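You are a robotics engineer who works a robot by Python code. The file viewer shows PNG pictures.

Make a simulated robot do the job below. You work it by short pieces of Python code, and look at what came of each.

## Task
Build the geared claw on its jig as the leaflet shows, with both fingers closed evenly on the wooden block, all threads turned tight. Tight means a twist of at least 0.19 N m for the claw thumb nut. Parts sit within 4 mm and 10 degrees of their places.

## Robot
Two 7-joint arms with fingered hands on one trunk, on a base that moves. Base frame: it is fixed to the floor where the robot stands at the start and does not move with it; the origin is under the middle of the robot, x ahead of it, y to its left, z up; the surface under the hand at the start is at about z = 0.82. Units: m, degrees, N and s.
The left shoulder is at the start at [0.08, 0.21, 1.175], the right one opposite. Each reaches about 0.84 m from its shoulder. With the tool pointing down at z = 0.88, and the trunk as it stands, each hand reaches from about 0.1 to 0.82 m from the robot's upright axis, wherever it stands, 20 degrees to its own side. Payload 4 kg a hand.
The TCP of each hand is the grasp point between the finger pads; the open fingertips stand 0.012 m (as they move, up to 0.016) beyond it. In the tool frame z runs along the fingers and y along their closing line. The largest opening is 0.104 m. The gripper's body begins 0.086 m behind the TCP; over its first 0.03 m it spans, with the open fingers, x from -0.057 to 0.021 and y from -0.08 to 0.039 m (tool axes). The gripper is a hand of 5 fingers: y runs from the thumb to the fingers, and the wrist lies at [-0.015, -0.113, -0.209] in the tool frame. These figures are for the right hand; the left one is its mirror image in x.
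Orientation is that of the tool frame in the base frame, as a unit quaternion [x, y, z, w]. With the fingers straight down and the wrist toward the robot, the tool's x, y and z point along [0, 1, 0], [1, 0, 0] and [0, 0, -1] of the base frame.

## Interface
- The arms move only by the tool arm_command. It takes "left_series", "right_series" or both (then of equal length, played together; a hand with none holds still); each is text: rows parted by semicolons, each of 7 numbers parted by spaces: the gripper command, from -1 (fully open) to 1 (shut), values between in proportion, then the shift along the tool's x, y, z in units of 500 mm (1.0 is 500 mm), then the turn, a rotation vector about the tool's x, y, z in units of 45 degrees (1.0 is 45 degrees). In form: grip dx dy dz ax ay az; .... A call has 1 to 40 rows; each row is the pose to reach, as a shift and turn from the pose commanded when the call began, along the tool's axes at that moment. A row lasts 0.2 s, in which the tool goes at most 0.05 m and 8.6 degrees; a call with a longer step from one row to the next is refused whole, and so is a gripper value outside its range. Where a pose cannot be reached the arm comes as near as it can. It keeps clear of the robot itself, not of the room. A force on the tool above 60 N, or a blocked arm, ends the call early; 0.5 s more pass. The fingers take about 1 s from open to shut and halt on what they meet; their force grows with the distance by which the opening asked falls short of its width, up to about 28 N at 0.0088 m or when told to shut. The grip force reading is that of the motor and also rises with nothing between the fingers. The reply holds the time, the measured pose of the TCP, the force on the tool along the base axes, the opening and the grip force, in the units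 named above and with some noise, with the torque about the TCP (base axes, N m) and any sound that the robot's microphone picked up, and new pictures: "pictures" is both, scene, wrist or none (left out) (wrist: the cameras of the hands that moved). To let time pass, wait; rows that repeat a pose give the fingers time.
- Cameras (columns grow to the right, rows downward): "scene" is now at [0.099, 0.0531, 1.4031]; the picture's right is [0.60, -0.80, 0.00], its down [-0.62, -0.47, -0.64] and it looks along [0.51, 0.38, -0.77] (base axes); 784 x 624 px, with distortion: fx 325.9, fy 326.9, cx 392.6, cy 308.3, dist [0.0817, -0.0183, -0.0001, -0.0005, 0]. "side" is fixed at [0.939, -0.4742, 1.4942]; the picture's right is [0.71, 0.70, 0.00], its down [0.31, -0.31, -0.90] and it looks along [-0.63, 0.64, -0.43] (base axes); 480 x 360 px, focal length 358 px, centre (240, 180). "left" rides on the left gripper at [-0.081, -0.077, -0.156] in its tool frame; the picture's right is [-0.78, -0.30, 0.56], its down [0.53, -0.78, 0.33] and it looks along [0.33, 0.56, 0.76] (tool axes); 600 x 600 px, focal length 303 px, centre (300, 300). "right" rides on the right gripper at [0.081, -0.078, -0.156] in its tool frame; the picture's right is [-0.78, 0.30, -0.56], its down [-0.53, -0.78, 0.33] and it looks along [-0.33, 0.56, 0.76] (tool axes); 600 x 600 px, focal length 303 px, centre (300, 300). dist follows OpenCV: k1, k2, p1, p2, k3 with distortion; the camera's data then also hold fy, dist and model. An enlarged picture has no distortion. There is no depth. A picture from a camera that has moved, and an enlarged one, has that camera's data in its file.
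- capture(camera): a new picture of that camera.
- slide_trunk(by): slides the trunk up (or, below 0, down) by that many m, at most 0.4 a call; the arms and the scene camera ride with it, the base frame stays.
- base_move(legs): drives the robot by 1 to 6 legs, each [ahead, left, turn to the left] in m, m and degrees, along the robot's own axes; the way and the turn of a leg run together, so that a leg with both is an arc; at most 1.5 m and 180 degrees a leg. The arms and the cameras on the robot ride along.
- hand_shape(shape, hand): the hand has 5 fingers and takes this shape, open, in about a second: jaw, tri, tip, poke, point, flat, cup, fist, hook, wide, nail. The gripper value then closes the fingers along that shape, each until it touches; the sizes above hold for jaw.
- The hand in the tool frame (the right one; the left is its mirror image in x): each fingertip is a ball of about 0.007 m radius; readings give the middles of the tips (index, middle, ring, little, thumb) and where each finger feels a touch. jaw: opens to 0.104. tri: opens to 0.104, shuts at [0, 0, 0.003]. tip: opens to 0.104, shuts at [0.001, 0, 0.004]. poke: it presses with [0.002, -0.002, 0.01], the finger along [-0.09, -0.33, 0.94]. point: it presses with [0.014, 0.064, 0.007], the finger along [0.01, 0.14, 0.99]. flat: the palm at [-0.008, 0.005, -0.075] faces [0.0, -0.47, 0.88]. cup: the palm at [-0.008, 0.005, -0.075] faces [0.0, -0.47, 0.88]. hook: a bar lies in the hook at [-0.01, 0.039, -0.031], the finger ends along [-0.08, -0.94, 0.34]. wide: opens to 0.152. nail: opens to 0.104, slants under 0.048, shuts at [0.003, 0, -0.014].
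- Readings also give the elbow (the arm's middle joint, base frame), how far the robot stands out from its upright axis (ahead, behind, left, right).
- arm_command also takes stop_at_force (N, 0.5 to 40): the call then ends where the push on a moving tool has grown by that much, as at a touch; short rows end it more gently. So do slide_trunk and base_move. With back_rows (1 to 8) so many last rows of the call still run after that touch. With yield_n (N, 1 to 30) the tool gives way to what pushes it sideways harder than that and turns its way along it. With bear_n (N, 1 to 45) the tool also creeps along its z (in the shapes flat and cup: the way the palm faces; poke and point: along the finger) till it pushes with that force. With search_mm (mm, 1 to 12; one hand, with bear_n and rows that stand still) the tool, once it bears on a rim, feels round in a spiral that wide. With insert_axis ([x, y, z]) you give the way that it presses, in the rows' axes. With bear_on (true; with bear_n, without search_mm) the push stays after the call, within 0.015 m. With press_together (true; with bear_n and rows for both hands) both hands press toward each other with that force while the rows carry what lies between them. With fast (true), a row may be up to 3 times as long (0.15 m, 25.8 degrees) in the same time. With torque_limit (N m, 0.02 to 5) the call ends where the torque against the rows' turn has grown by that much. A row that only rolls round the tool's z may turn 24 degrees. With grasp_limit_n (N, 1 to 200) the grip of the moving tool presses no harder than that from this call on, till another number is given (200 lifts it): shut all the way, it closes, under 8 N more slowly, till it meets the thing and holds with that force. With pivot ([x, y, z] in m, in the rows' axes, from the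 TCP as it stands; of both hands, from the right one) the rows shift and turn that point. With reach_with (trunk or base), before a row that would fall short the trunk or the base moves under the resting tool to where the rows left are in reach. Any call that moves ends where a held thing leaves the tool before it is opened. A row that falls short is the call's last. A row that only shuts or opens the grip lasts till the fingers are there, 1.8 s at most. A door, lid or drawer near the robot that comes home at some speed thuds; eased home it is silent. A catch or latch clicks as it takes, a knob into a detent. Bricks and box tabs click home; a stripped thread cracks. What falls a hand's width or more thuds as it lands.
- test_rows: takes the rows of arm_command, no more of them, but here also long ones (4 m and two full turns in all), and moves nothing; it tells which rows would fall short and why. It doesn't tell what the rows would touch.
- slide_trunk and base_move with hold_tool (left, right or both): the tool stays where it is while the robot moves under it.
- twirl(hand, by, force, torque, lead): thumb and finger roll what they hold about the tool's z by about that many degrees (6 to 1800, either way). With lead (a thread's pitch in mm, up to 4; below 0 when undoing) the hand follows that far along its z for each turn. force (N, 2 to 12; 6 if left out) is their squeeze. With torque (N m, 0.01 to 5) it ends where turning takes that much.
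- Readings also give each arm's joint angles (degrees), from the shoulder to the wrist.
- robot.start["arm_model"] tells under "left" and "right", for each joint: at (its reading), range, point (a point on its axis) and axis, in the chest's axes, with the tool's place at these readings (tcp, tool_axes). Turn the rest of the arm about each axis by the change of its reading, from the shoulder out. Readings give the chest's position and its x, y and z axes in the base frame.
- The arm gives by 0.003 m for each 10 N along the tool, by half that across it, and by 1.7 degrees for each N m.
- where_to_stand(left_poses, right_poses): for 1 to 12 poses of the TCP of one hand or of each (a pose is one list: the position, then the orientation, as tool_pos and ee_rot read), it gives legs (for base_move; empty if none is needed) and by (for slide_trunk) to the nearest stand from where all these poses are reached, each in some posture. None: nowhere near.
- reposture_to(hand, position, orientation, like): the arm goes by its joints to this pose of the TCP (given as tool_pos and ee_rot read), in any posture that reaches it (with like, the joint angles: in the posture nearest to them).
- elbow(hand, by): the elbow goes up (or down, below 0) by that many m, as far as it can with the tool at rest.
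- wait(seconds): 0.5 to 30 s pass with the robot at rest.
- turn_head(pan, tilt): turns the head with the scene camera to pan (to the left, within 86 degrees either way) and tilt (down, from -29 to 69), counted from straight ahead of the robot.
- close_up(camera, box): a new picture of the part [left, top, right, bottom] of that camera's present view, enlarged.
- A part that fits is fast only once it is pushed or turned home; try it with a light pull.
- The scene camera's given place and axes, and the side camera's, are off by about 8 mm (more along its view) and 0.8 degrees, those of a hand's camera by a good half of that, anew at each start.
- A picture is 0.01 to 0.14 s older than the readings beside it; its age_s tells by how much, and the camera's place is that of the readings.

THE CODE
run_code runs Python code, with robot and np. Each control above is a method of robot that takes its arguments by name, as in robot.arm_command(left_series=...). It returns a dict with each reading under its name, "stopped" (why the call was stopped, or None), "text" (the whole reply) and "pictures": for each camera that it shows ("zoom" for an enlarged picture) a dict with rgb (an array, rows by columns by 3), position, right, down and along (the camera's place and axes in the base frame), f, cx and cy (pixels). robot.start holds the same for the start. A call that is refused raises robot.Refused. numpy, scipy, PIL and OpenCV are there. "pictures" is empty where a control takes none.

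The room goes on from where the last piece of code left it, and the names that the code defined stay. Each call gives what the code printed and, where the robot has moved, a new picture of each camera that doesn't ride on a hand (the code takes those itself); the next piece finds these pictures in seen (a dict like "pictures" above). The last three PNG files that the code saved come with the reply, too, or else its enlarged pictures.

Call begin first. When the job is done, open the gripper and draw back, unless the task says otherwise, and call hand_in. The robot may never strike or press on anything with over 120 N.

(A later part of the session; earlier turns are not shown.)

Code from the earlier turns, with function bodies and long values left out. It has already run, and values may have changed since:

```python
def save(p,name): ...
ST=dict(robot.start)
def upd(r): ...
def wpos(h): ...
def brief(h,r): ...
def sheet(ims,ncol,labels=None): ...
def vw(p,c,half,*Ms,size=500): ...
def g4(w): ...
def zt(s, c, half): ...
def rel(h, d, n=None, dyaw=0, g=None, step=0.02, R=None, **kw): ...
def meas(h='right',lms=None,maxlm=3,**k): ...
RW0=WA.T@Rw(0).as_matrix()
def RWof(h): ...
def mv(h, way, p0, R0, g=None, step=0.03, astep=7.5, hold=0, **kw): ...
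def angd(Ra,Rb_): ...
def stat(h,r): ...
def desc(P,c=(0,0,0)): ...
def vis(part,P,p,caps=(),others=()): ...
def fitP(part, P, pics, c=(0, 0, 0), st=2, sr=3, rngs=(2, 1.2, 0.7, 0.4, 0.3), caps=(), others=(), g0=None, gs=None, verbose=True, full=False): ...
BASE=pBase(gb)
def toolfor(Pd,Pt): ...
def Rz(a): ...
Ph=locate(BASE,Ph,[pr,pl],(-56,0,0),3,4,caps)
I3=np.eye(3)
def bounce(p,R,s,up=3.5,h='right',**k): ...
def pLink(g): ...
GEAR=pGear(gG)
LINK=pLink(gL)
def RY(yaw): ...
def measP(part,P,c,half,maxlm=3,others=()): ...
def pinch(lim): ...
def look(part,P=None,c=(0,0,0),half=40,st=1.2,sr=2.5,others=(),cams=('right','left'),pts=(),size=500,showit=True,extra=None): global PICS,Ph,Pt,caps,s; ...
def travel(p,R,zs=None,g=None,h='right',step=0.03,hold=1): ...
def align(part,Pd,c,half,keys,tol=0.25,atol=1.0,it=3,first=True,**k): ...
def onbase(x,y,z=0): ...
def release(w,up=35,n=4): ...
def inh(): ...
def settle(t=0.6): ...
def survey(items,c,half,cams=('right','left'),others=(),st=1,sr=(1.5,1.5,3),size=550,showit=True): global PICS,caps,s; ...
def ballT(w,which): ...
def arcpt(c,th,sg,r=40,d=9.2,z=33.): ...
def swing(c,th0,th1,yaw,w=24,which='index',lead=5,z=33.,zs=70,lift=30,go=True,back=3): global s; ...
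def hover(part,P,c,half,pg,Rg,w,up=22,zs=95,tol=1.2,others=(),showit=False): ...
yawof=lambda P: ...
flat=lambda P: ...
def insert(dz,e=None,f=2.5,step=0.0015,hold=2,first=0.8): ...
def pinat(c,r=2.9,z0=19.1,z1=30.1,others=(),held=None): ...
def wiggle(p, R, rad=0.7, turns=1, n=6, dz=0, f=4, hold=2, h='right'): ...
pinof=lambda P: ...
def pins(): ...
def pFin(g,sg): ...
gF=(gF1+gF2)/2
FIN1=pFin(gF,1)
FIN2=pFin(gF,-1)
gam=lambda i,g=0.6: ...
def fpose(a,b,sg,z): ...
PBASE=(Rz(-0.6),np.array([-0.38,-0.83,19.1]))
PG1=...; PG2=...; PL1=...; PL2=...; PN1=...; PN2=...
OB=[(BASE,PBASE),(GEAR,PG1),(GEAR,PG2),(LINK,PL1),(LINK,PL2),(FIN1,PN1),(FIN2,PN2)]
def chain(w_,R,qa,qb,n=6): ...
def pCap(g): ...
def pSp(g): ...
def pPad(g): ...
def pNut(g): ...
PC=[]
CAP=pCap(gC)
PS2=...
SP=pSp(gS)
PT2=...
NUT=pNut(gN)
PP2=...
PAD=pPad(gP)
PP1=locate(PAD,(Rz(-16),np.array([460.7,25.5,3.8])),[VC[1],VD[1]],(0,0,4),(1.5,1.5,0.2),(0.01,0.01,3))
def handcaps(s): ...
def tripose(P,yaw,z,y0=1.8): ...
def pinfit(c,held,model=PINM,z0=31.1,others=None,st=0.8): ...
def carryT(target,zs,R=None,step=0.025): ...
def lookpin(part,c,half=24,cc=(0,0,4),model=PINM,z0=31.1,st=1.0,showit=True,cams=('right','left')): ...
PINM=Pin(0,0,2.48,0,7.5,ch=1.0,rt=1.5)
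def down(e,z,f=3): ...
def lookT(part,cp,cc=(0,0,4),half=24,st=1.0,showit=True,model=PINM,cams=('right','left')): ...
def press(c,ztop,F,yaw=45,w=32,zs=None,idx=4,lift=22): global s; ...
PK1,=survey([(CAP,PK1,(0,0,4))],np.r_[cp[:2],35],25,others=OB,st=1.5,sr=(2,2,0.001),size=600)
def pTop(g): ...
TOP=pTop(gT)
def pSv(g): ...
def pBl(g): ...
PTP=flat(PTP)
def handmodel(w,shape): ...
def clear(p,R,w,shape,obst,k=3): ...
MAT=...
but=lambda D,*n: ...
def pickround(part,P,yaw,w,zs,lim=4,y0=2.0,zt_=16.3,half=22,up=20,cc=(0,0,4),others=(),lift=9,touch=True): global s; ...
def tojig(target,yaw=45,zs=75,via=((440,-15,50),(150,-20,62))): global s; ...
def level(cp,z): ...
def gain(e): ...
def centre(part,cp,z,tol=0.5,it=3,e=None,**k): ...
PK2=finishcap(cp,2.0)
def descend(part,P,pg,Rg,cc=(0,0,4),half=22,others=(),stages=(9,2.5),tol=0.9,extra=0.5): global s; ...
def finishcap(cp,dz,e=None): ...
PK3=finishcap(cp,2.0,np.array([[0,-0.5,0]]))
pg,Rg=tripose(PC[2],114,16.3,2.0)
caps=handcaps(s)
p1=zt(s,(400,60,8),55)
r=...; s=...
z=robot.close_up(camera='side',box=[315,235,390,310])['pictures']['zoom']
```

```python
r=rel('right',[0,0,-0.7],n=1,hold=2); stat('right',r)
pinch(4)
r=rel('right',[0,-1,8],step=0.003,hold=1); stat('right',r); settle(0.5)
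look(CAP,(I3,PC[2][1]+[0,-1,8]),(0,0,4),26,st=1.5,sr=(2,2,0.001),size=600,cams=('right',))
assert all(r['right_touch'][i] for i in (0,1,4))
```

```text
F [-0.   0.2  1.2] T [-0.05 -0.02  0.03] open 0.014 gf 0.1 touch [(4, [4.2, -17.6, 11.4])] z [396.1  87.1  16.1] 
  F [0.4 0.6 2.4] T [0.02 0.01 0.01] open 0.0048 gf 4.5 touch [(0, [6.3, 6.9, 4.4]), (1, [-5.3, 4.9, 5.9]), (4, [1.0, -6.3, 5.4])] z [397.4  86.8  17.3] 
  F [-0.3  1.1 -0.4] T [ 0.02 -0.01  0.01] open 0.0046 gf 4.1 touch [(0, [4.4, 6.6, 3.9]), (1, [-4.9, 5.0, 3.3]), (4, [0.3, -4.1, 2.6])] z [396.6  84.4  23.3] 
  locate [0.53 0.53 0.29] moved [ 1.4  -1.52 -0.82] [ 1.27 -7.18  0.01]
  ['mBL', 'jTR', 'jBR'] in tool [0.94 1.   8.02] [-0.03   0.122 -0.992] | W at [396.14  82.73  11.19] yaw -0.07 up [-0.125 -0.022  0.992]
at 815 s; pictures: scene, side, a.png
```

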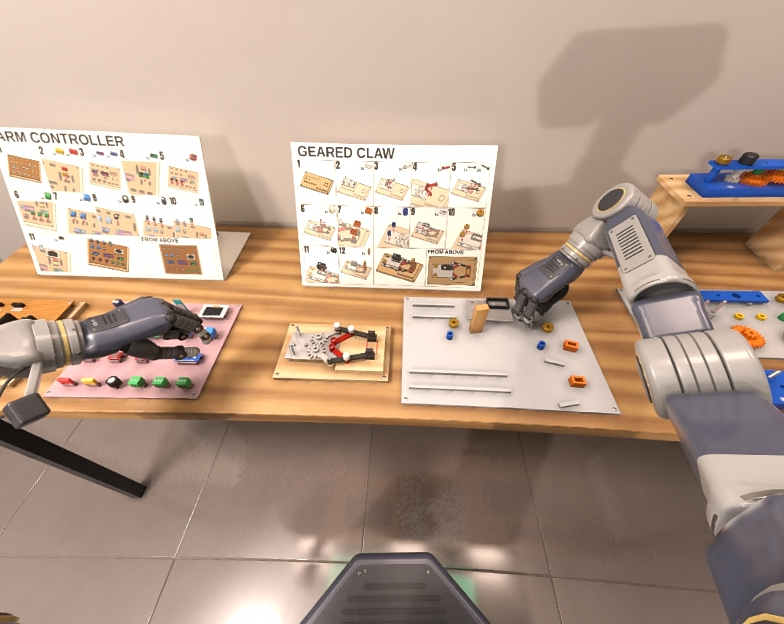

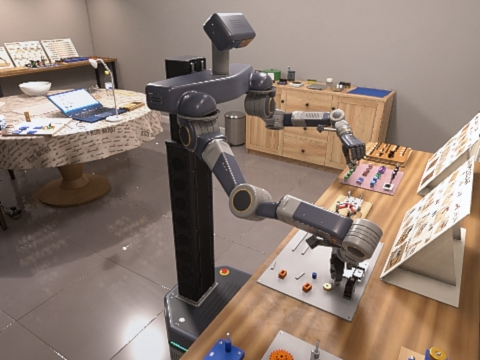

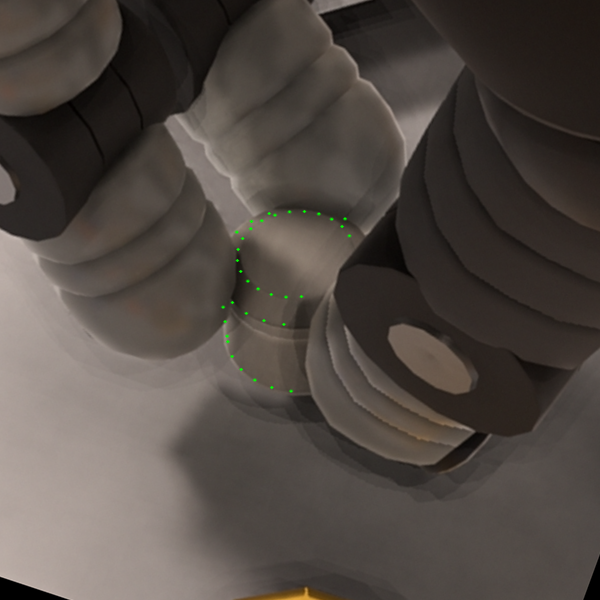

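```python
Pt=(RW0.T,np.array([0.8,1.0,12.2]))
r=mv('right',[(s.p+[0,-5,16],s.Rt),(np.array([390,45,45.]),s.Rt),(np.array([375,-10,50.]),RY(70))],s.p,s.Rt,step=0.008,hold=1); stat('right',r)
r=upd(robot.slide_trunk(by=0.10,hold_tool='both')); print(r['stopped'],wpos('right').round(1),wpos('left').round(1),ST['right_joint angles']); settle(0.5); s=meas()
cp=pinof(PG2); tojig([cp[0],cp[1],50],yaw=40,via=((300,-25,52),(150,-30,65)))
cp,e=lookpin(CAP,cp,st=2,model=PINM)
```

```text
F [-0.3  0.1 -0.6] T [-0.    0.03  0.03] open 0.0025 gf 4.5 touch [(0, [5.3, 6.1, 4.2]), (1, [-5.0, 4.1, 4.3]), (4, [-0.2, -4.4, 4.1])] z [373.1  -7.8  50.6] 
None [374.9  -8.7  49.8] [-205.3  -55.7   93. ] [58.1, 36.0, -52.6, 80.7, 63.2, -89.3, -67.9]
  F [-0.6 -0.4 -0.2] T [-0.01  0.01  0.01] open 0.0028 gf 4.0 touch [(0, [3.8, 6.2, 4.4]), (1, [-5.4, 4.9, 5.3]), (4, [0.1, -5.2, 4.4])] z [  1.1 -41.1  75.8] 
  F [-0.9  0.1 -0.6] T [-0.03 -0.    0.  ] open 0.0029 gf 4.5 touch [(0, [3.8, 5.8, 2.8]), (1, [-5.2, 5.3, 5.4]), (4, [-0.8, -3.7, 4.4])] z [  1.  -39.   63.1] 
  locate [0.52 0.52 0.47] moved [ 0.32  0.2  -0.49] [-3.69 -0.49 -0.02]
  ['jBL', 'jBR', 'jTL'] in tool [0.43 0.94 8.69] [-0.035  0.055 -0.998] | W at [ -0.03 -40.18  50.81] yaw 40.20 up [-0.002  0.058  0.998]
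  pin at [ -0.6  -40.23  31.03] score 0.68
  part - pin [ 0.57  0.05 19.78]
at 828 s; pictures: scene, side, a.png
```

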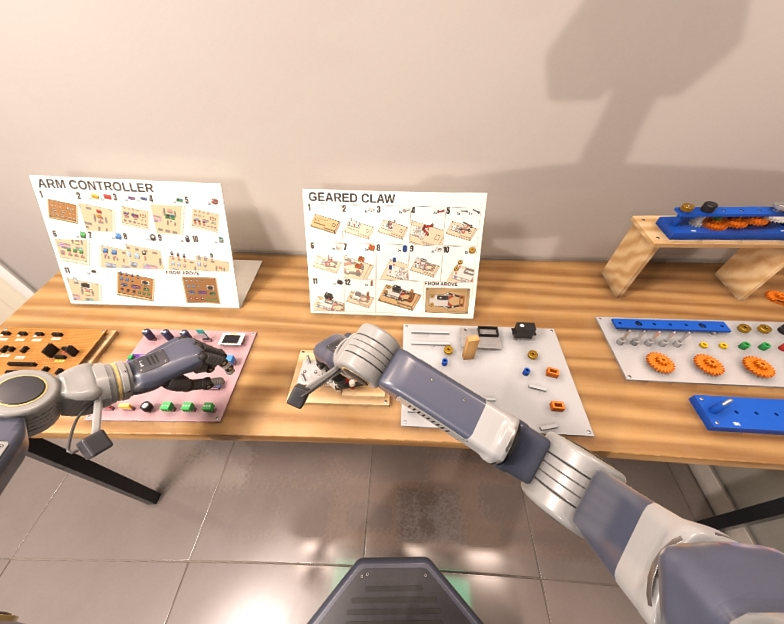

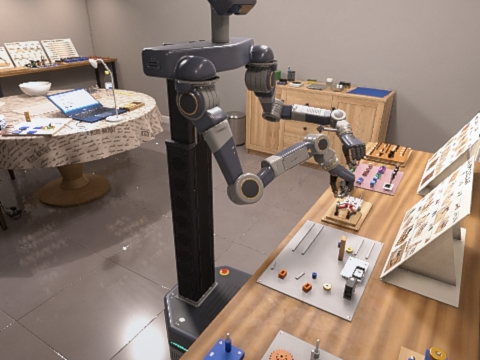

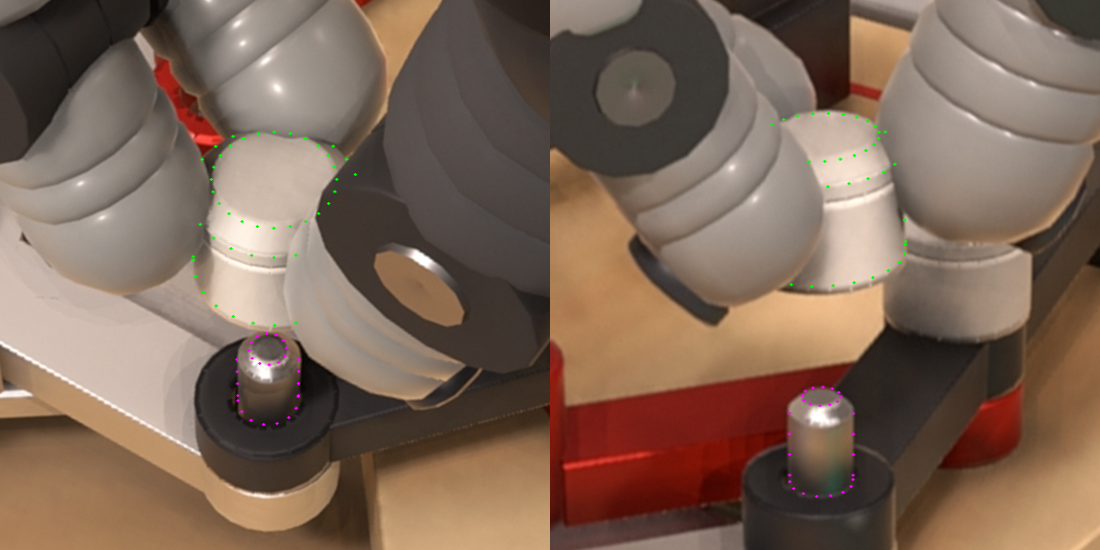

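```python
cp=np.r_[cp[:2],31.1]; level(cp,42); e=centre(CAP,cp,41.2,it=3,showit=False)
assert np.linalg.norm(e[:2])<1.0
p=s.p+np.r_[-gain(e),37.4-Ph[1][2]]
wiggle(p,s.Rt,0.45,1,dz=1.4,f=2.5); settle(0.5)
e=lookT(CAP,cp,st=1.5); print(s.p)
```

```text
locate [0.54 0.54 0.48] moved [-0.02 -0.22  0.12] [ 5.59 -2.14 -0.03]
  ['jBL', 'jBR', 'jTL'] in tool [0.59 0.79 8.55] [ 0.057  0.004 -0.998] | W at [ -0.66 -39.99  42.03] yaw 40.06 up [-0.041 -0.093  0.995]
  part - pin [-0.06  0.25 10.93]
  F [ 0.  -0.2  0. ] T [ 0.01 -0.01 -0.02] open 0.0034 gf 3.7 touch [(0, [5.7, 5.8, 4.6]), (1, [-5.0, 6.5, 4.3]), (4, [0.5, -3.8, 3.6])] z [  1.2 -40.2  48.7] 
  locate [0.53 0.52 0.49] moved [-0.54 -0.25  0.18] [-0.42 -0.24 -0.  ]
  ['jBL', 'jBR', 'jTL'] in tool [1.15 0.96 8.36] [ 0.055  0.012 -0.998] | W at [ -0.55 -39.94  36.21] yaw 40.12 up [-0.044 -0.086  0.995]
  part - pin [0.04 0.29 5.11]
[  0.8164 -40.7699  48.5263]
at 834 s; pictures: scene, side, a.png
```

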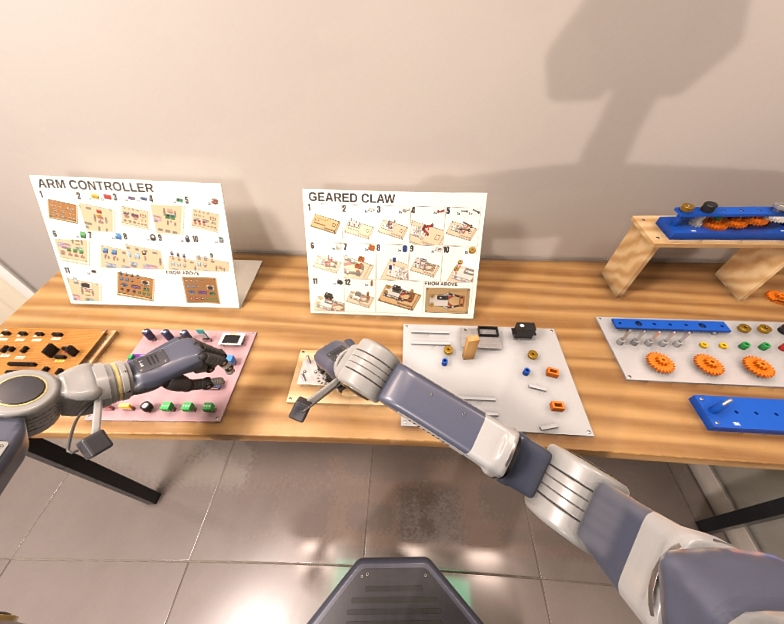

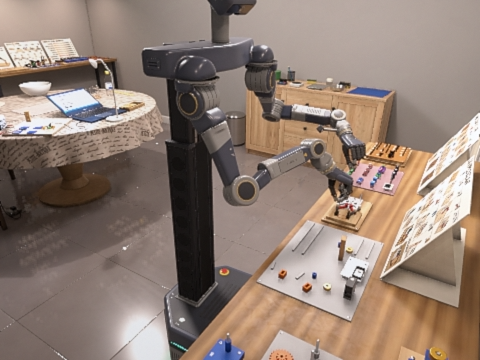

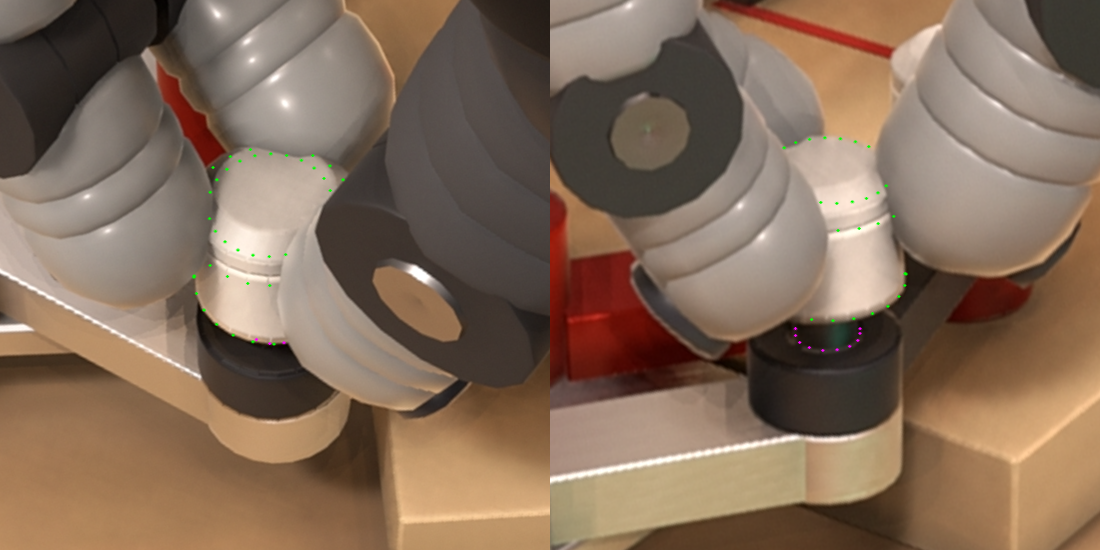

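```python
PK4=finishcap(cp,2.4); OB.append((CAP,PK4))
def linkage(view=True):
    global PN1,PN2,PL1,PL2,PG1,PG2,PK1,PK2,PK3,PK4,OB
    it=[(FIN1,PN1,(35,-8,3)),(FIN2,PN2,(35,8,3)),(LINK,PL1,(0,0,3)),(LINK,PL2,(0,0,3)),(GEAR,PG1,(0,0,3)),(GEAR,PG2,(0,0,3)),(CAP,PK1,(0,0,4)),(CAP,PK2,(0,0,4)),(CAP,PK3,(0,0,4)),(CAP,PK4,(0,0,4))]
    PN1,PN2,PL1,PL2,PG1,PG2,PK1,PK2,PK3,PK4=survey(it,(22,-2,28),72,others=[(BASE,PBASE)],st=(1.5,1.5,0.4),sr=(0.5,0.5,3),size=800)
    OB=[(BASE,PBASE),(GEAR,PG1),(GEAR,PG2),(LINK,PL1),(LINK,PL2),(FIN1,PN1),(FIN2,PN2)]+[(CAP,Q) for Q in (PK1,PK2,PK3,PK4)]
travel([85,30,95],RY(10),zs=85,g=g4(60)); settle(0.6); linkage()
```

```text
F [-0.1 -0.3  0.3] T [-0.03 -0.02 -0.01] open 0.0034 gf 4.2 touch [(0, [3.7, 5.6, 4.0]), (1, [-4.5, 6.2, 3.9]), (4, [-0.1, -4.3, 2.7])] z [  0.5 -39.4  45.2] 
  locate [0.55 0.52 0.49] moved [-0.12 -0.08  0.2 ] [ 1.87 -3.92  0.04]
  ['jBL', 'jBR', 'jTL'] in tool [1.29 0.98 8.15] [ 0.128  0.031 -0.991] | W at [ -1.21 -40.06  34.04] yaw 40.29 up [-0.113 -0.118  0.987]
  part - pin [-0.61  0.17  2.94]
  F [-0.  -0.  -0.1] T [ 0.02  0.04 -0.02] open 0.0134 gf 0.2 touch [] z [  0.4 -39.5  45.2] 
  locate [0.58 0.58 0.58] moved [ 0.05  0.02 -0.18] [ 0.66 -1.02 -0.01]
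    at [ -1.09 -39.99  32.22] yaw -0.02 up [-0.018 -0.012  1.   ]
right t=841 W [85.9 29.4 94. ] yaw 10.0 z [ 0.001 -0.004 -1.   ] F [ 0.8  0.2 -0.1] T [-0.    0.04  0.04] open 0.0585 gf 0.0 | stop: None
  locate [0.56 0.56 0.56] moved [ 0.28 -1.02  0.02] [ 0.32 -0.22  0.23]
    at [ 0.27 37.15 25.66] yaw -1.17 up [-0.002 -0.005  1.   ]
  locate [0.5 0.5 0.5] moved [ 0.01 -0.59  0.04] [-0.09 -0.07 -1.43]
    at [ -0.86 -40.17  25.65] yaw -0.29 up [-0.002  0.002  1.   ]
  locate [0.62 0.62 0.61] moved [-0.03 -0.31  0.04] [ 0.37  0.73 -0.33]
    at [-2.14  6.51 19.5 ] yaw 35.96 up [ 0.008 -0.007  1.   ]
  locate [0.68 0.68 0.68] moved [-0.4  -0.28  0.04] [ 0.15  0.08 -0.25]
    at [-2.78 -9.12 19.59] yaw -37.42 up [-0.005 -0.005  1.   ]
  locate [0.68 0.68 0.68] moved [-0.12 -0.6   0.03] [ 0.03  0.02 -1.28]
    at [-32.17  14.03  19.64] yaw 34.64 up [0.    0.003 1.   ]
  locate [0.62 0.62 0.61] moved [-0.61  0.11  0.06] [-0.2  -0.19  0.13]
    at [-32.79 -15.59  19.65] yaw -37.60 up [-0.001 -0.002  1.   ]
  locate [0.56 0.55 0.55] moved [-0.01  0.07  0.  ] [ 0.1  -1.01 -0.82]
    at [30.4  29.72 32.47] yaw -0.84 up [-0.041 -0.017  0.999]
  locate [0.54 0.53 0.53] moved [ 0.03  0.03 -0.05] [-0.23 -0.32 -0.97]
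    at [ 1.02 36.86 32.32] yaw -0.98 up [-0.022 -0.02   1.   ]
  locate [0.55 0.55 0.55] moved [ 0.25  0.29 -0.12] [ 0.11 -0.55  0.07]
    at [ 29.41 -33.35  32.35] yaw 0.06 up [-0.03  -0.018  0.999]
  locate [0.55 0.52 0.52] moved [-0.02  0.01  0.04] [-0.1  -0.12 -0.2 ]
    at [ -1.1  -39.99  32.26] yaw -0.21 up [-0.02 -0.01  1.  ]
at 842 s; pictures: scene, side, a.png
```

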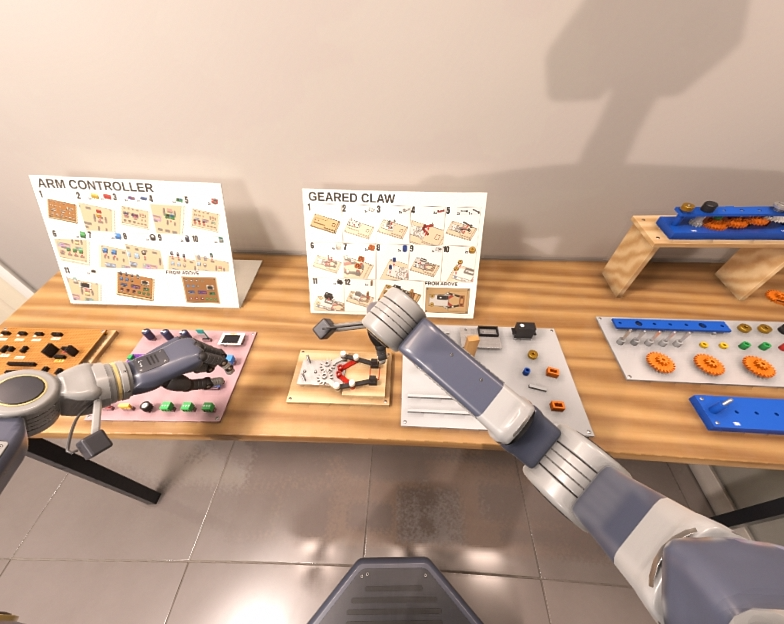

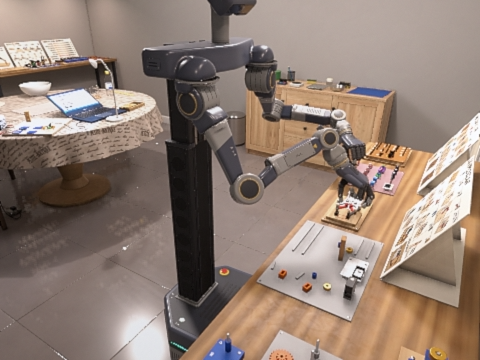

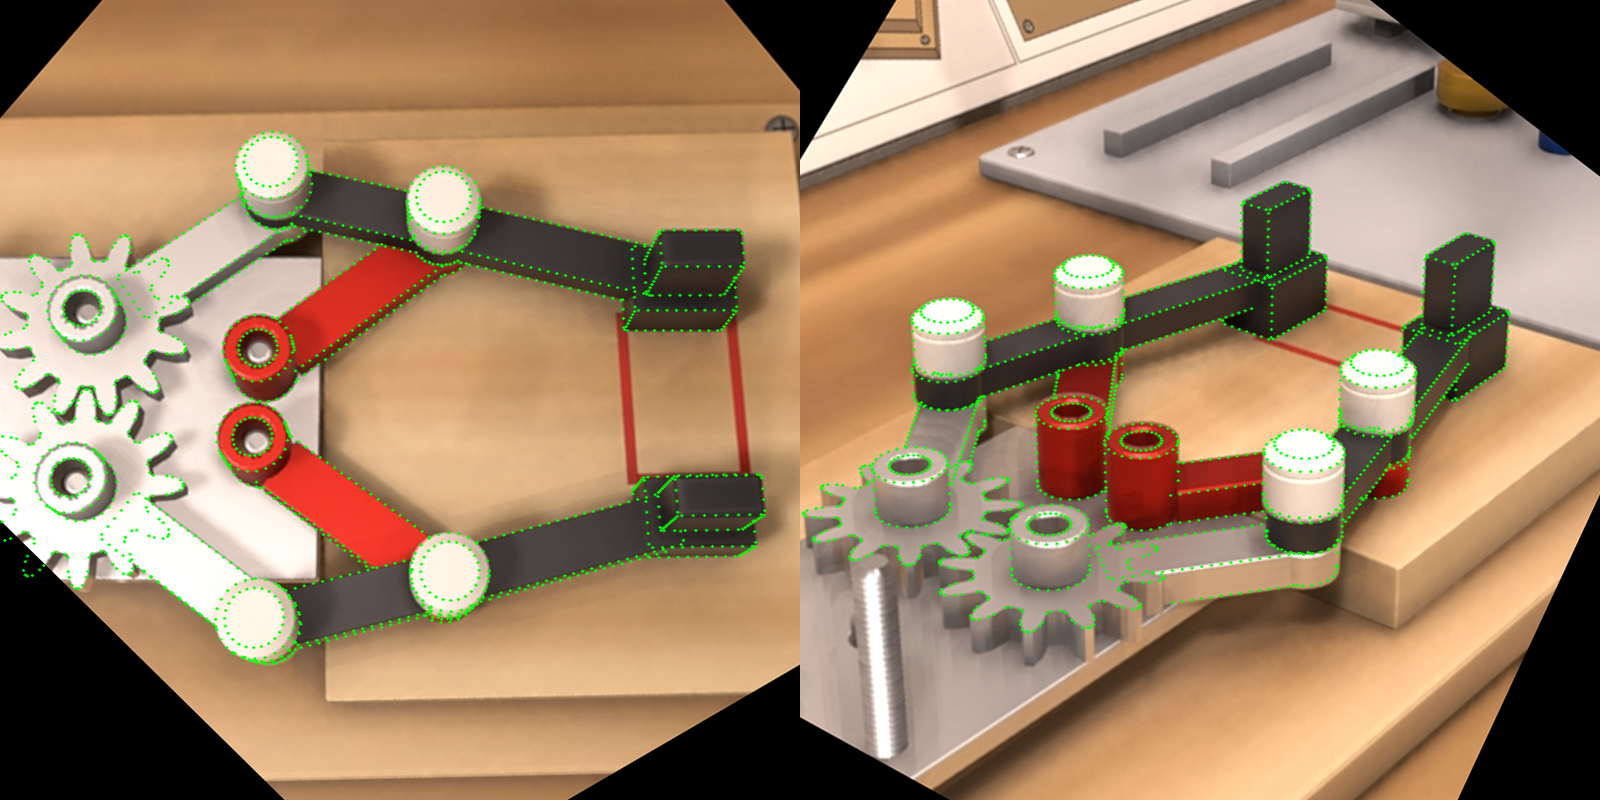

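```python
MAT=but(MAT,'cap0','cap2','cap3'); PP1=(PP1[0],np.r_[PP1[1][:2],3.75])
for nm,P in (('pad1',PP1),('pad2',PP2)): print(nm,clear(*tripose(P,yawof(P),17.6,0),24,'tri',but(MAT,nm)))
pg,Rg=tripose(PP1,yawof(PP1),17.8,0)
s=hover(PAD,PP1,(0,0,7),26,pg,Rg,25,up=24,zs=105,tol=1.5); assert s.score>0.4
descend(PAD,PP1,pg,Rg,cc=(0,0,7),half=26,stages=(4,),extra=0)
pinch(6)
r=rel('right',[0,0,14],step=0.003,hold=1); stat('right',r); settle(0.5)
look(PAD,(PP1[0],PP1[1]+[0,0,14]),(0,0,7),28,st=1.5,sr=3,size=550); print(inh(),ST['right_joint angles'])
```

```text
pad1 [('nut2', 14.1), ('pad2', 26.8), ('sp2', 29.0)]
pad2 [('pad1', 24.7), ('sp2', 24.8), ('nut2', 60.3)]
right t=849 W [461.9  27.   41.2] yaw -16.1 z [-0.003  0.001 -1.   ] F [-0.3  0.1 -0.7] T [ 0.01 -0.02  0.  ] open 0.0265 gf 0.2 | stop: None
  measP ['mBR', 'mTR'] part seen off by [ 0.02 -0.02  0.02] score 0.83
  hover err [-1.4  -1.   -0.39] [-0.04 -0.27  0.08]
  measP ['mTR'] part seen off by [-0.04  0.25  0.1 ] score 0.82
  hover err [-0.9   0.45  1.28] [-0.01  0.24  0.14]
  measP ['mTR'] part seen off by [-0.22 -0.2  -0.05] score 0.72
   at [-0.71 -0.74  4.95]
  F [ 0.2 -0.3  0.2] T [0.01 0.01 0.01] open 0.0265 gf 0.0 touch [] z [460.2  27.   17.6] 
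  measP ['mTR'] part seen off by [-0.04 -0.31 -0.02] score 0.71
   at [-0.08  0.06  0.47]
  F [ 0.1 -0.3  0.3] T [-0.01  0.   -0.02] open 0.01 gf 6.3 touch [(0, [8.3, 4.4, 3.8]), (1, [-9.0, 5.6, 3.6]), (4, [0.0, -10.1, 3.3])] z [460.2  27.   17.6] 
  F [ 0.1 -0.   0.1] T [-0.   -0.02  0.03] open 0.01 gf 5.8 touch [(0, [7.9, 5.0, 4.1]), (1, [-8.9, 5.3, 4.4]), (4, [-0.1, -10.0, 3.7])] z [458.9  25.6  32.3] 
  locate [0.64 0.64 0.64] moved [-0.88 -2.1   0.07] [ 1.01 -0.47  0.75]
  ['mTR'] in tool [-0.02 -2.33  7.25] [ 0.006 -0.022 -1.   ] | W at [459.44  23.23  17.82] yaw -15.11 up [-0.008 -0.018  1.   ]
yaw in tool 179.17 [52.2, 17.1, -38.6, 93.1, 6.5, -69.7, 7.5]
at 860 s; pictures: scene, side, a.png
```

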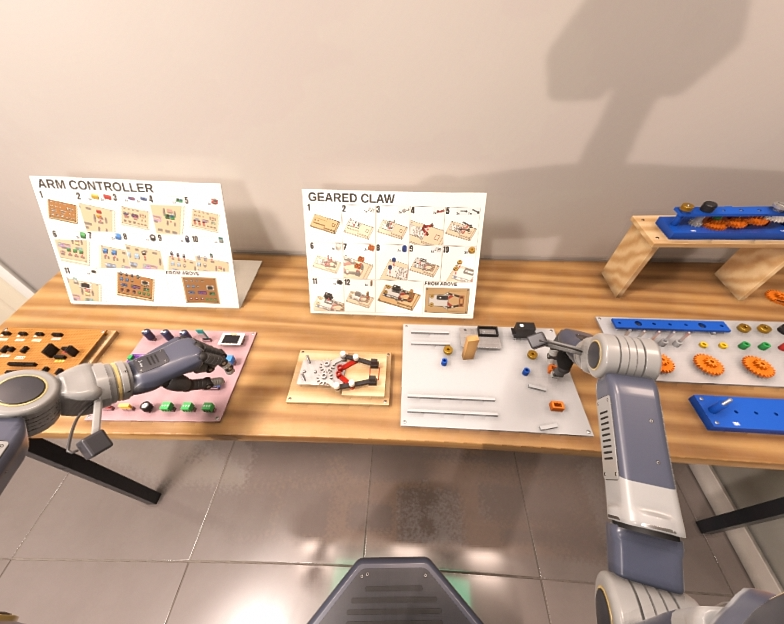

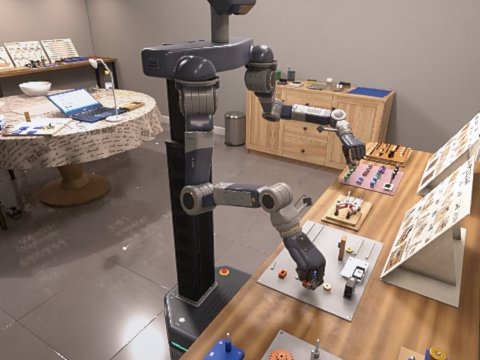

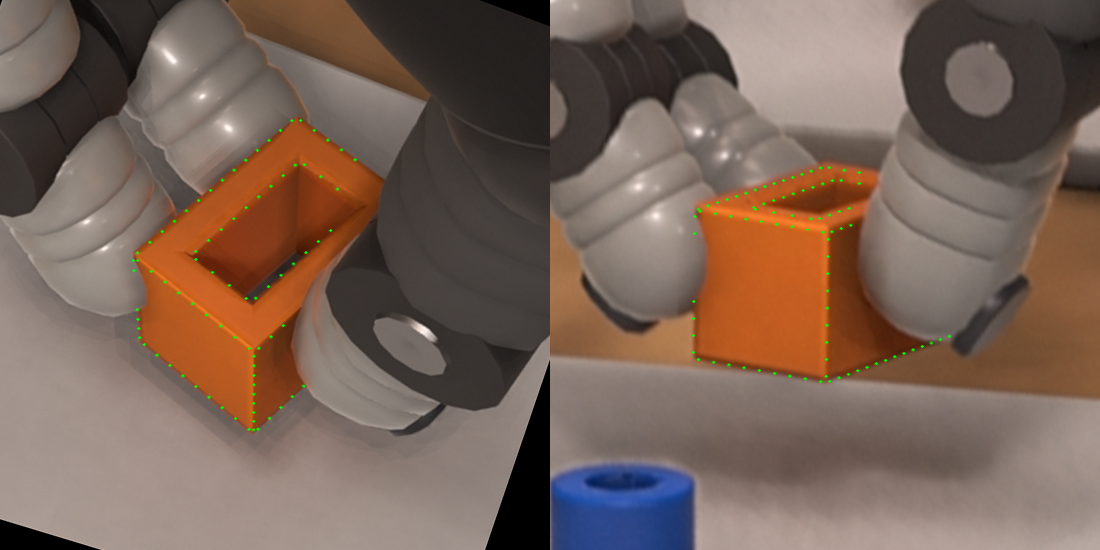

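```python
post=lambda P,sg:P[0]@np.array([gF[4],-sg*gF[5],0])+P[1]
def route(Pd,via,zs,step=0.022):
    p,R=toolfor(Pd,Pt); way=[(np.array(v,float),R) for v in via]+[(np.r_[p[:2],zs],R)]
    r=mv('right',way,s.p,s.Rt,step=step,hold=1); stat('right',r); assert not r['stopped']
    r=mv('right',[(p,R)],np.r_[p[:2],zs],R,step=0.005,hold=1,stop_at_force=2.5); stat('right',r); settle(0.6)
cp=post(PN1,1); Pd=(Rz(yawof(PN1)),np.r_[cp[:2],54]); print(desc(Pd))
route(Pd,((440,-5,55),(170,-10,72)),80)
look(PAD,None,(0,0,2),34,st=1.5,sr=3,others=OB,showit=False); print(inh())
Q=fitP(FIN1,PN1,PICS,(72,-17,10),(0.7,0.7,0.1),(0,0,0.7),(1.2,0.8,0.5,0.35),caps,[(PAD,Ph),(FIN2,PN2)],full=True); print(post(Q[0],1),yawof(Q[0]))
save(sheet([vw(p_,np.r_[cp[:2],50],30,vis(PAD,Ph,p_,caps),vis(FIN1,Q[0],p_,caps,[(PAD,Ph)]),size=600) for p_ in PICS],2),'a.png')
```

```text
at [72.   18.21 54.  ] yaw -1.17 up [ 0. -0.  1.]
  F [-0.2 -0.5  0.2] T [ 0.01  0.02 -0.02] open 0.0098 gf 5.5 touch [(0, [8.7, 6.4, 3.6]), (1, [-8.2, 5.4, 4.2]), (4, [1.2, -9.6, 3.1])] z [71.4 22.  76.8] 
  F [ 0.1 -0.4 -0.2] T [ 0.01  0.01 -0.01] open 0.0091 gf 6.1 touch [(0, [9.3, 6.2, 3.5]), (1, [-9.5, 6.4, 4.4]), (4, [0.3, -9.2, 3.1])] z [72.3 20.6 66.1] 
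  locate [0.68 0.68 0.68] moved [-0.4  -0.12  0.05] [-0.46  1.64 -1.14]
  ['rBL', 'jBR', 'jTL'] in tool [ 0.35 -2.36 12.2 ] [-0.022 -0.013 -1.   ] | W at [72.3  17.98 51.72] yaw -2.43 up [0.027 0.008 1.   ]
yaw in tool -179.71
  fitP [-0.1  -0.15  0.06  0.    0.   -0.16]  score [0.22 0.36] [315, 367]
[71.9017 18.0579 25.7804] -1.3306894234687048
at 867 s; pictures: scene, side, a.png
```

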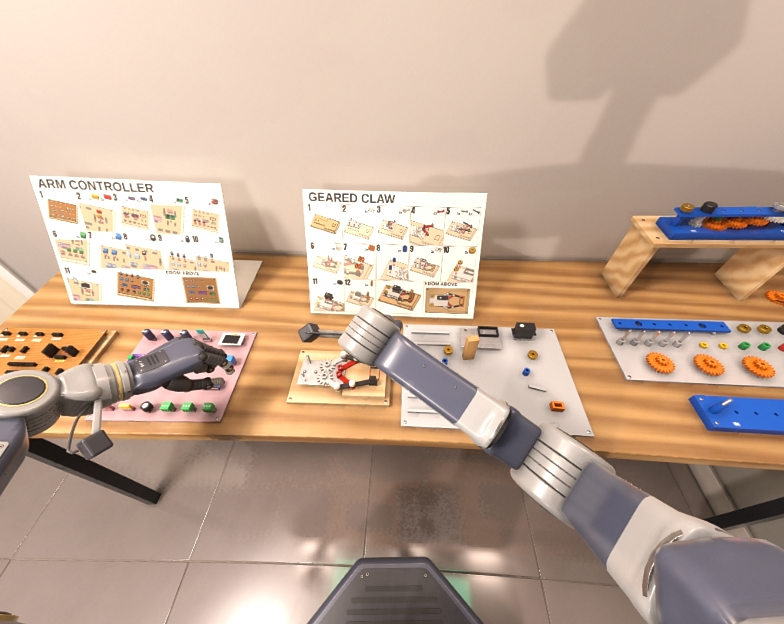

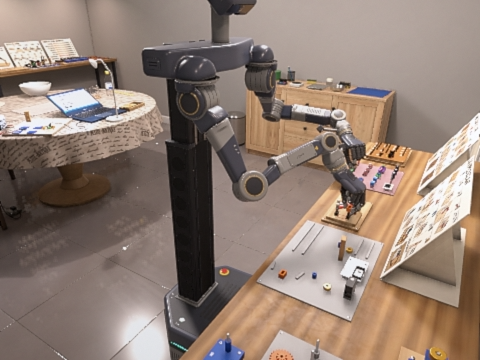

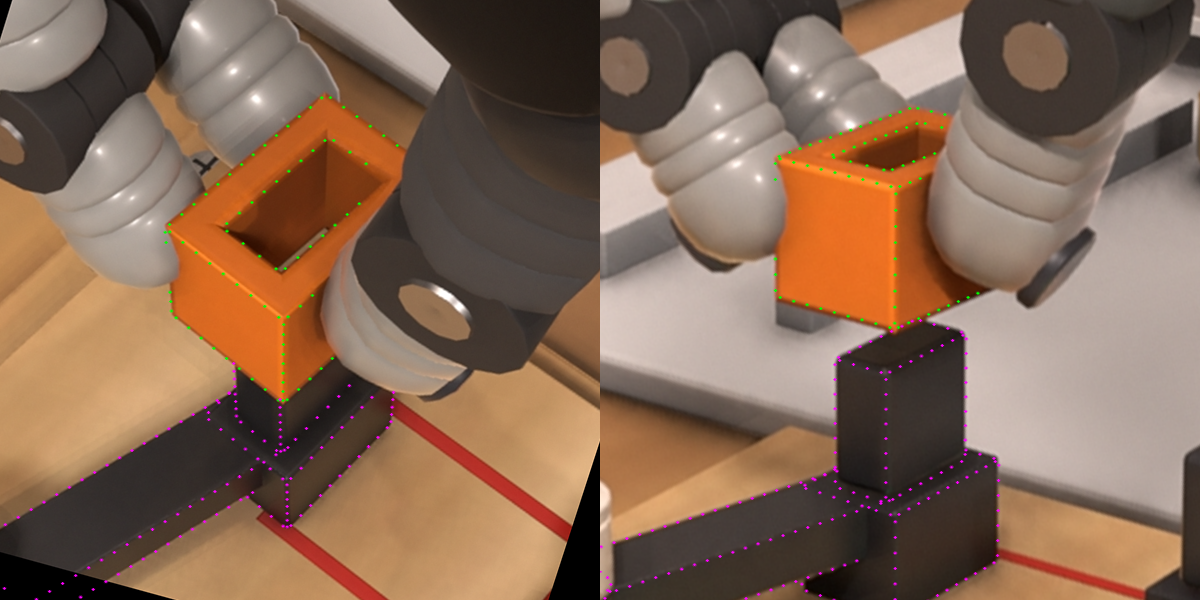

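```python
def lookB(Pd,st=1.0,sr=2,showit=False):
    look(PAD,None,(0,0,2),32,st=st,sr=sr,others=OB,showit=showit,size=600); e=Ph[1]-Pd[1]; print('   err',e.round(2),angd(Pd[0],Ph[0]).round(2)); return e
def padon(cp,yaw):
    Pd=(Rz(yaw),np.r_[cp[:2],48.0]); p,R=toolfor(Pd,Pt)
    mv('right',[(np.r_[p[:2],s.p[2]-1],R),(p,R)],s.p,s.Rt,step=0.003,astep=3,hold=2,stop_at_force=2.5); settle(0.6)
    for i in range(3):
        e=lookB(Pd)
        if np.linalg.norm(e[:2])<0.6 or i==2: break
        bounce(s.p+np.r_[-gain(e),-e[2]],s.Rt,s,up=2); settle(0.5)
    assert np.linalg.norm(e[:2])<1.1
    wiggle(s.p+np.r_[-gain(e),44.0-Ph[1][2]],s.Rt,0.45,1,dz=1.6,f=2.5); settle(0.5)
    return lookB(Pd,1.5,3,True)
cp=(cp+post(Q[0],1))/2; e=padon(cp,-1.25)
```

```text
locate [0.67 0.67 0.67] moved [ 0.29  0.23 -0.38] [-0.04 -0.61  0.24]
  ['rBL', 'jBR', 'jTL'] in tool [ 0.07 -2.11 12.59] [-0.012 -0.012 -1.   ] | W at [71.87 18.4  47.3 ] yaw -0.85 up [-0.018  0.001  1.   ]
   err [-0.08  0.27 -0.7 ] [ 0.04  1.02 -0.4 ]
  F [-0.3 -0.   0. ] T [0.   0.01 0.01] open 0.0091 gf 6.0 touch [(0, [9.3, 6.6, 4.5]), (1, [-8.2, 6.7, 5.4]), (4, [-0.8, -9.3, 3.2])] z [70.8 20.7 55.1] 
  locate [0.66 0.66 0.66] moved [ 0.12  0.09 -0.03] [-0.01 -0.17  0.12]
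  ['rBL', 'jBR', 'jTL'] in tool [-0.04 -2.02 12.62] [-0.009 -0.012 -1.   ] | W at [72.06 18.54 41.56] yaw -0.73 up [-0.021 -0.     1.   ]
   err [ 0.11  0.41 -6.44] [-0.02  1.22 -0.52]
at 872 s; pictures: scene, side, a.png
```

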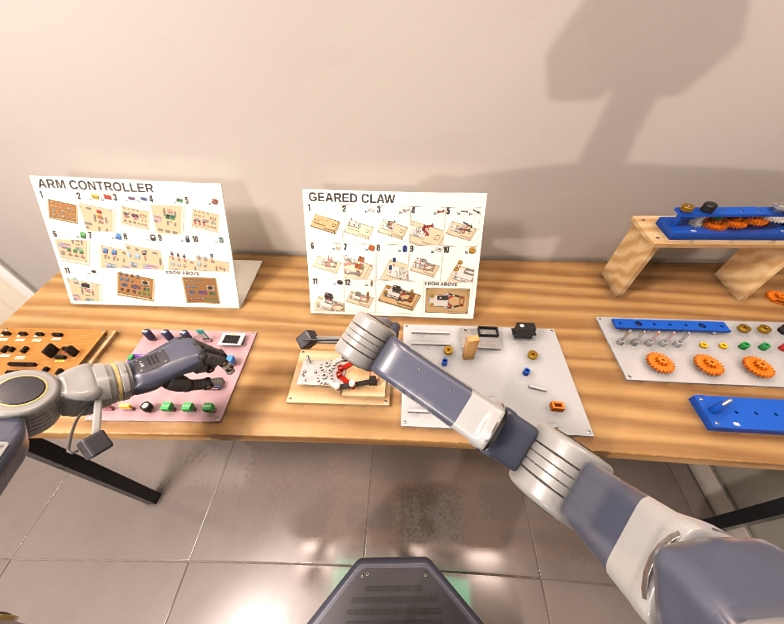

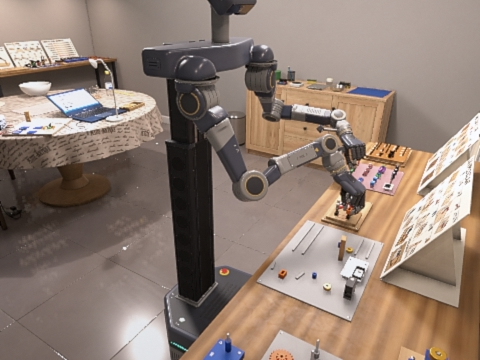

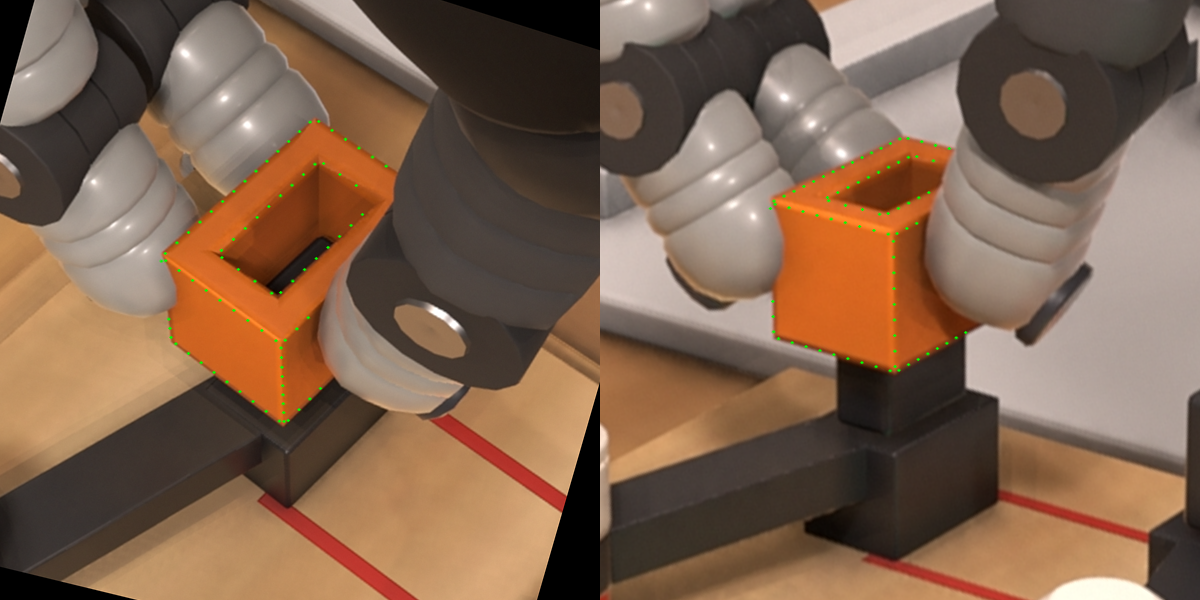

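```python
def padfinish(cp,yaw,w=22):
    Pd=(Rz(yaw),np.r_[cp[:2],31.3])
    r=insert(Ph[1][2]-31.2,None,f=3,step=0.0013); settle(0.5); lookB(Pd,1.5,3)
    release(w,up=32); settle(0.5)
    Q,=survey([(PAD,(Rz(yawof(Ph)),np.r_[Ph[1][:2],31.4]),(0,0,7))],np.r_[cp[:2],35],34,others=OB,st=1.5,sr=2,size=600); return Q
PQ1=padfinish(cp,-1.25); OB.append((PAD,PQ1))
```

```text
F [ 0.2 -0.1  0.7] T [-0.01  0.   -0.01] open 0.0091 gf 6.2 touch [(0, [9.1, 6.2, 3.7]), (1, [-9.1, 6.1, 4.8]), (4, [-0.5, -9.1, 3.4])] z [73.  21.4 46.3] 
  locate [0.68 0.68 0.68] moved [-0.19 -0.1   0.21] [ 0.39  0.46 -0.07]
  ['rBL', 'jBR', 'jTL'] in tool [ 0.15 -2.13 12.41] [-0.017 -0.019 -1.   ] | W at [72.87 18.55 32.12] yaw -0.82 up [-0.014 -0.007  1.   ]
   err [0.92 0.42 0.82] [-0.42  0.79 -0.43]
  F [-0.3  0.1  0. ] T [-0.01  0.   -0.01] open 0.0213 gf 0.0 touch [] z [73.1 21.3 46.3] 
  locate [0.67 0.67 0.67] moved [0.07 0.16 0.27] [-0.04 -0.17  0.34]
    at [72.96 18.7  31.67] yaw -0.48 up [-0.003  0.001  1.   ]
at 879 s; pictures: scene, side, a.png
```

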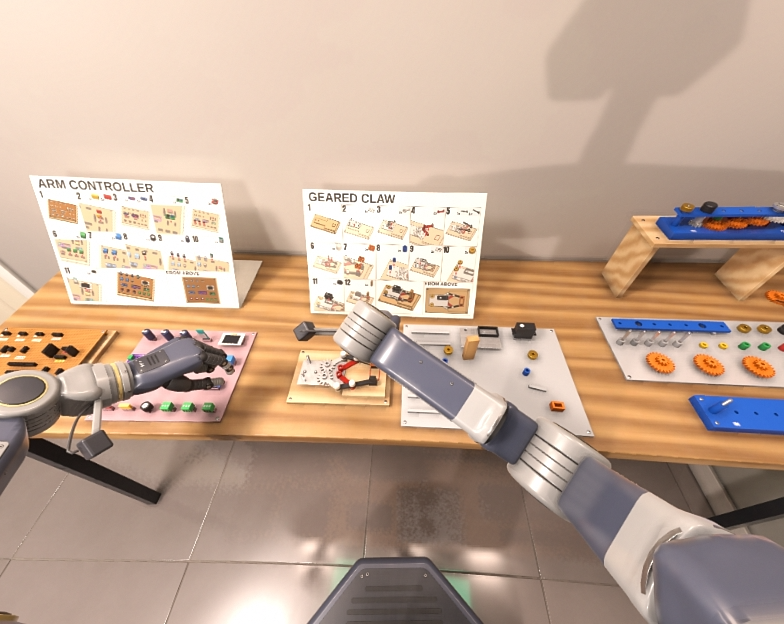

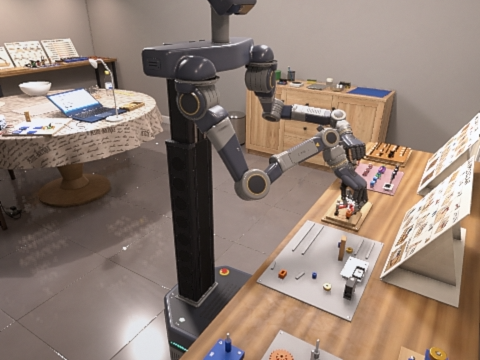

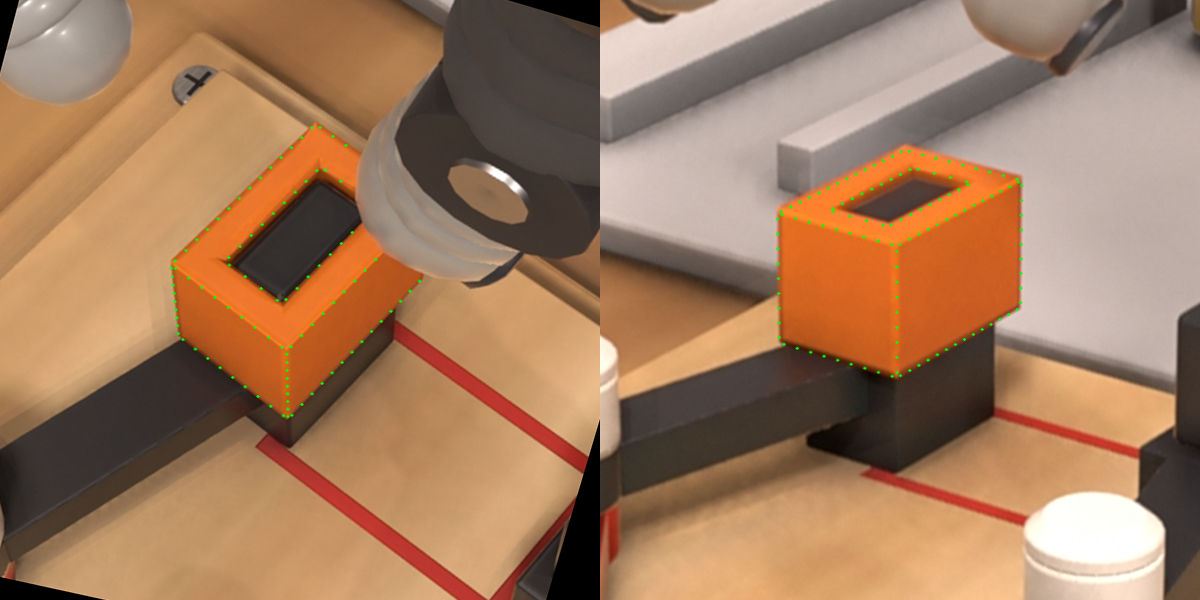

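```python
PP2=(PP2[0],np.r_[PP2[1][:2],3.75])
pg,Rg=tripose(PP2,yawof(PP2),17.8,0)
s=hover(PAD,PP2,(0,0,7),26,pg,Rg,25,up=24,zs=85,tol=1.8); assert s.score>0.4; print(ST['right_joint angles'])
descend(PAD,PP2,pg,Rg,cc=(0,0,7),half=26,stages=(4,),extra=0)
pinch(6)
r=rel('right',[0,0,14],step=0.003,hold=1); stat('right',r); settle(0.5)
look(PAD,(PP2[0],PP2[1]+[0,-1.5,14]),(0,0,7),28,st=1.5,sr=3,size=550); print(inh(),ST['right_joint angles'])
```

```text
right t=885 W [446.9 -51.8  40.2] yaw -2.8 z [ 0.003  0.002 -1.   ] F [0.6 0.3 0.6] T [ 0.    0.01 -0.02] open 0.0228 gf 0.1 | stop: None
  measP ['mTR'] part seen off by [-0.43  0.19 -0.04] score 0.82
  hover err [0.1  0.3  1.23] [-0.35  0.15  0.24]
[65.9, 2.0, -38.0, 108.1, 14.7, -74.8, -21.3]
  measP ['mTR'] part seen off by [ 0.   -0.05  0.1 ] score 0.77
   at [-0.57  0.4   4.62]
  F [-0.  -0.1  0.6] T [-0.01  0.01  0.02] open 0.0228 gf 0.1 touch [] z [446.9 -51.8  17.1] 
  measP ['mTR'] part seen off by [0.12 0.55 0.38] score 0.76
   at [-0.17  1.01 -0.51]
  F [ 0.3  0.2 -0.1] T [0.   0.02 0.02] open 0.0091 gf 5.5 touch [(0, [8.4, 6.7, 4.1]), (1, [-7.9, 6.3, 4.2]), (4, [0.3, -7.6, 2.5])] z [446.4 -52.   17. ] 
  F [-0.2  1.2  0. ] T [ 0.02  0.01 -0.03] open 0.0092 gf 6.4 touch [(0, [8.7, 6.0, 3.5]), (1, [-8.0, 6.9, 3.4]), (4, [0.2, -7.9, 3.2])] z [446.6 -51.9  33.1] 
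  locate [0.68 0.68 0.68] moved [-0.54  0.3   1.4 ] [-0.7  -2.9   0.68]
  ['mTR'] in tool [-0.24 -1.15  6.59] [ 0.053  0.009 -0.999] | W at [447.01 -53.71  19.16] yaw -1.82 up [-0.051  0.012  0.999]
yaw in tool 179.33 [65.3, 1.7, -37.3, 106.7, 14.9, -73.6, -22.0]
at 894 s; pictures: scene, side, a.png
```

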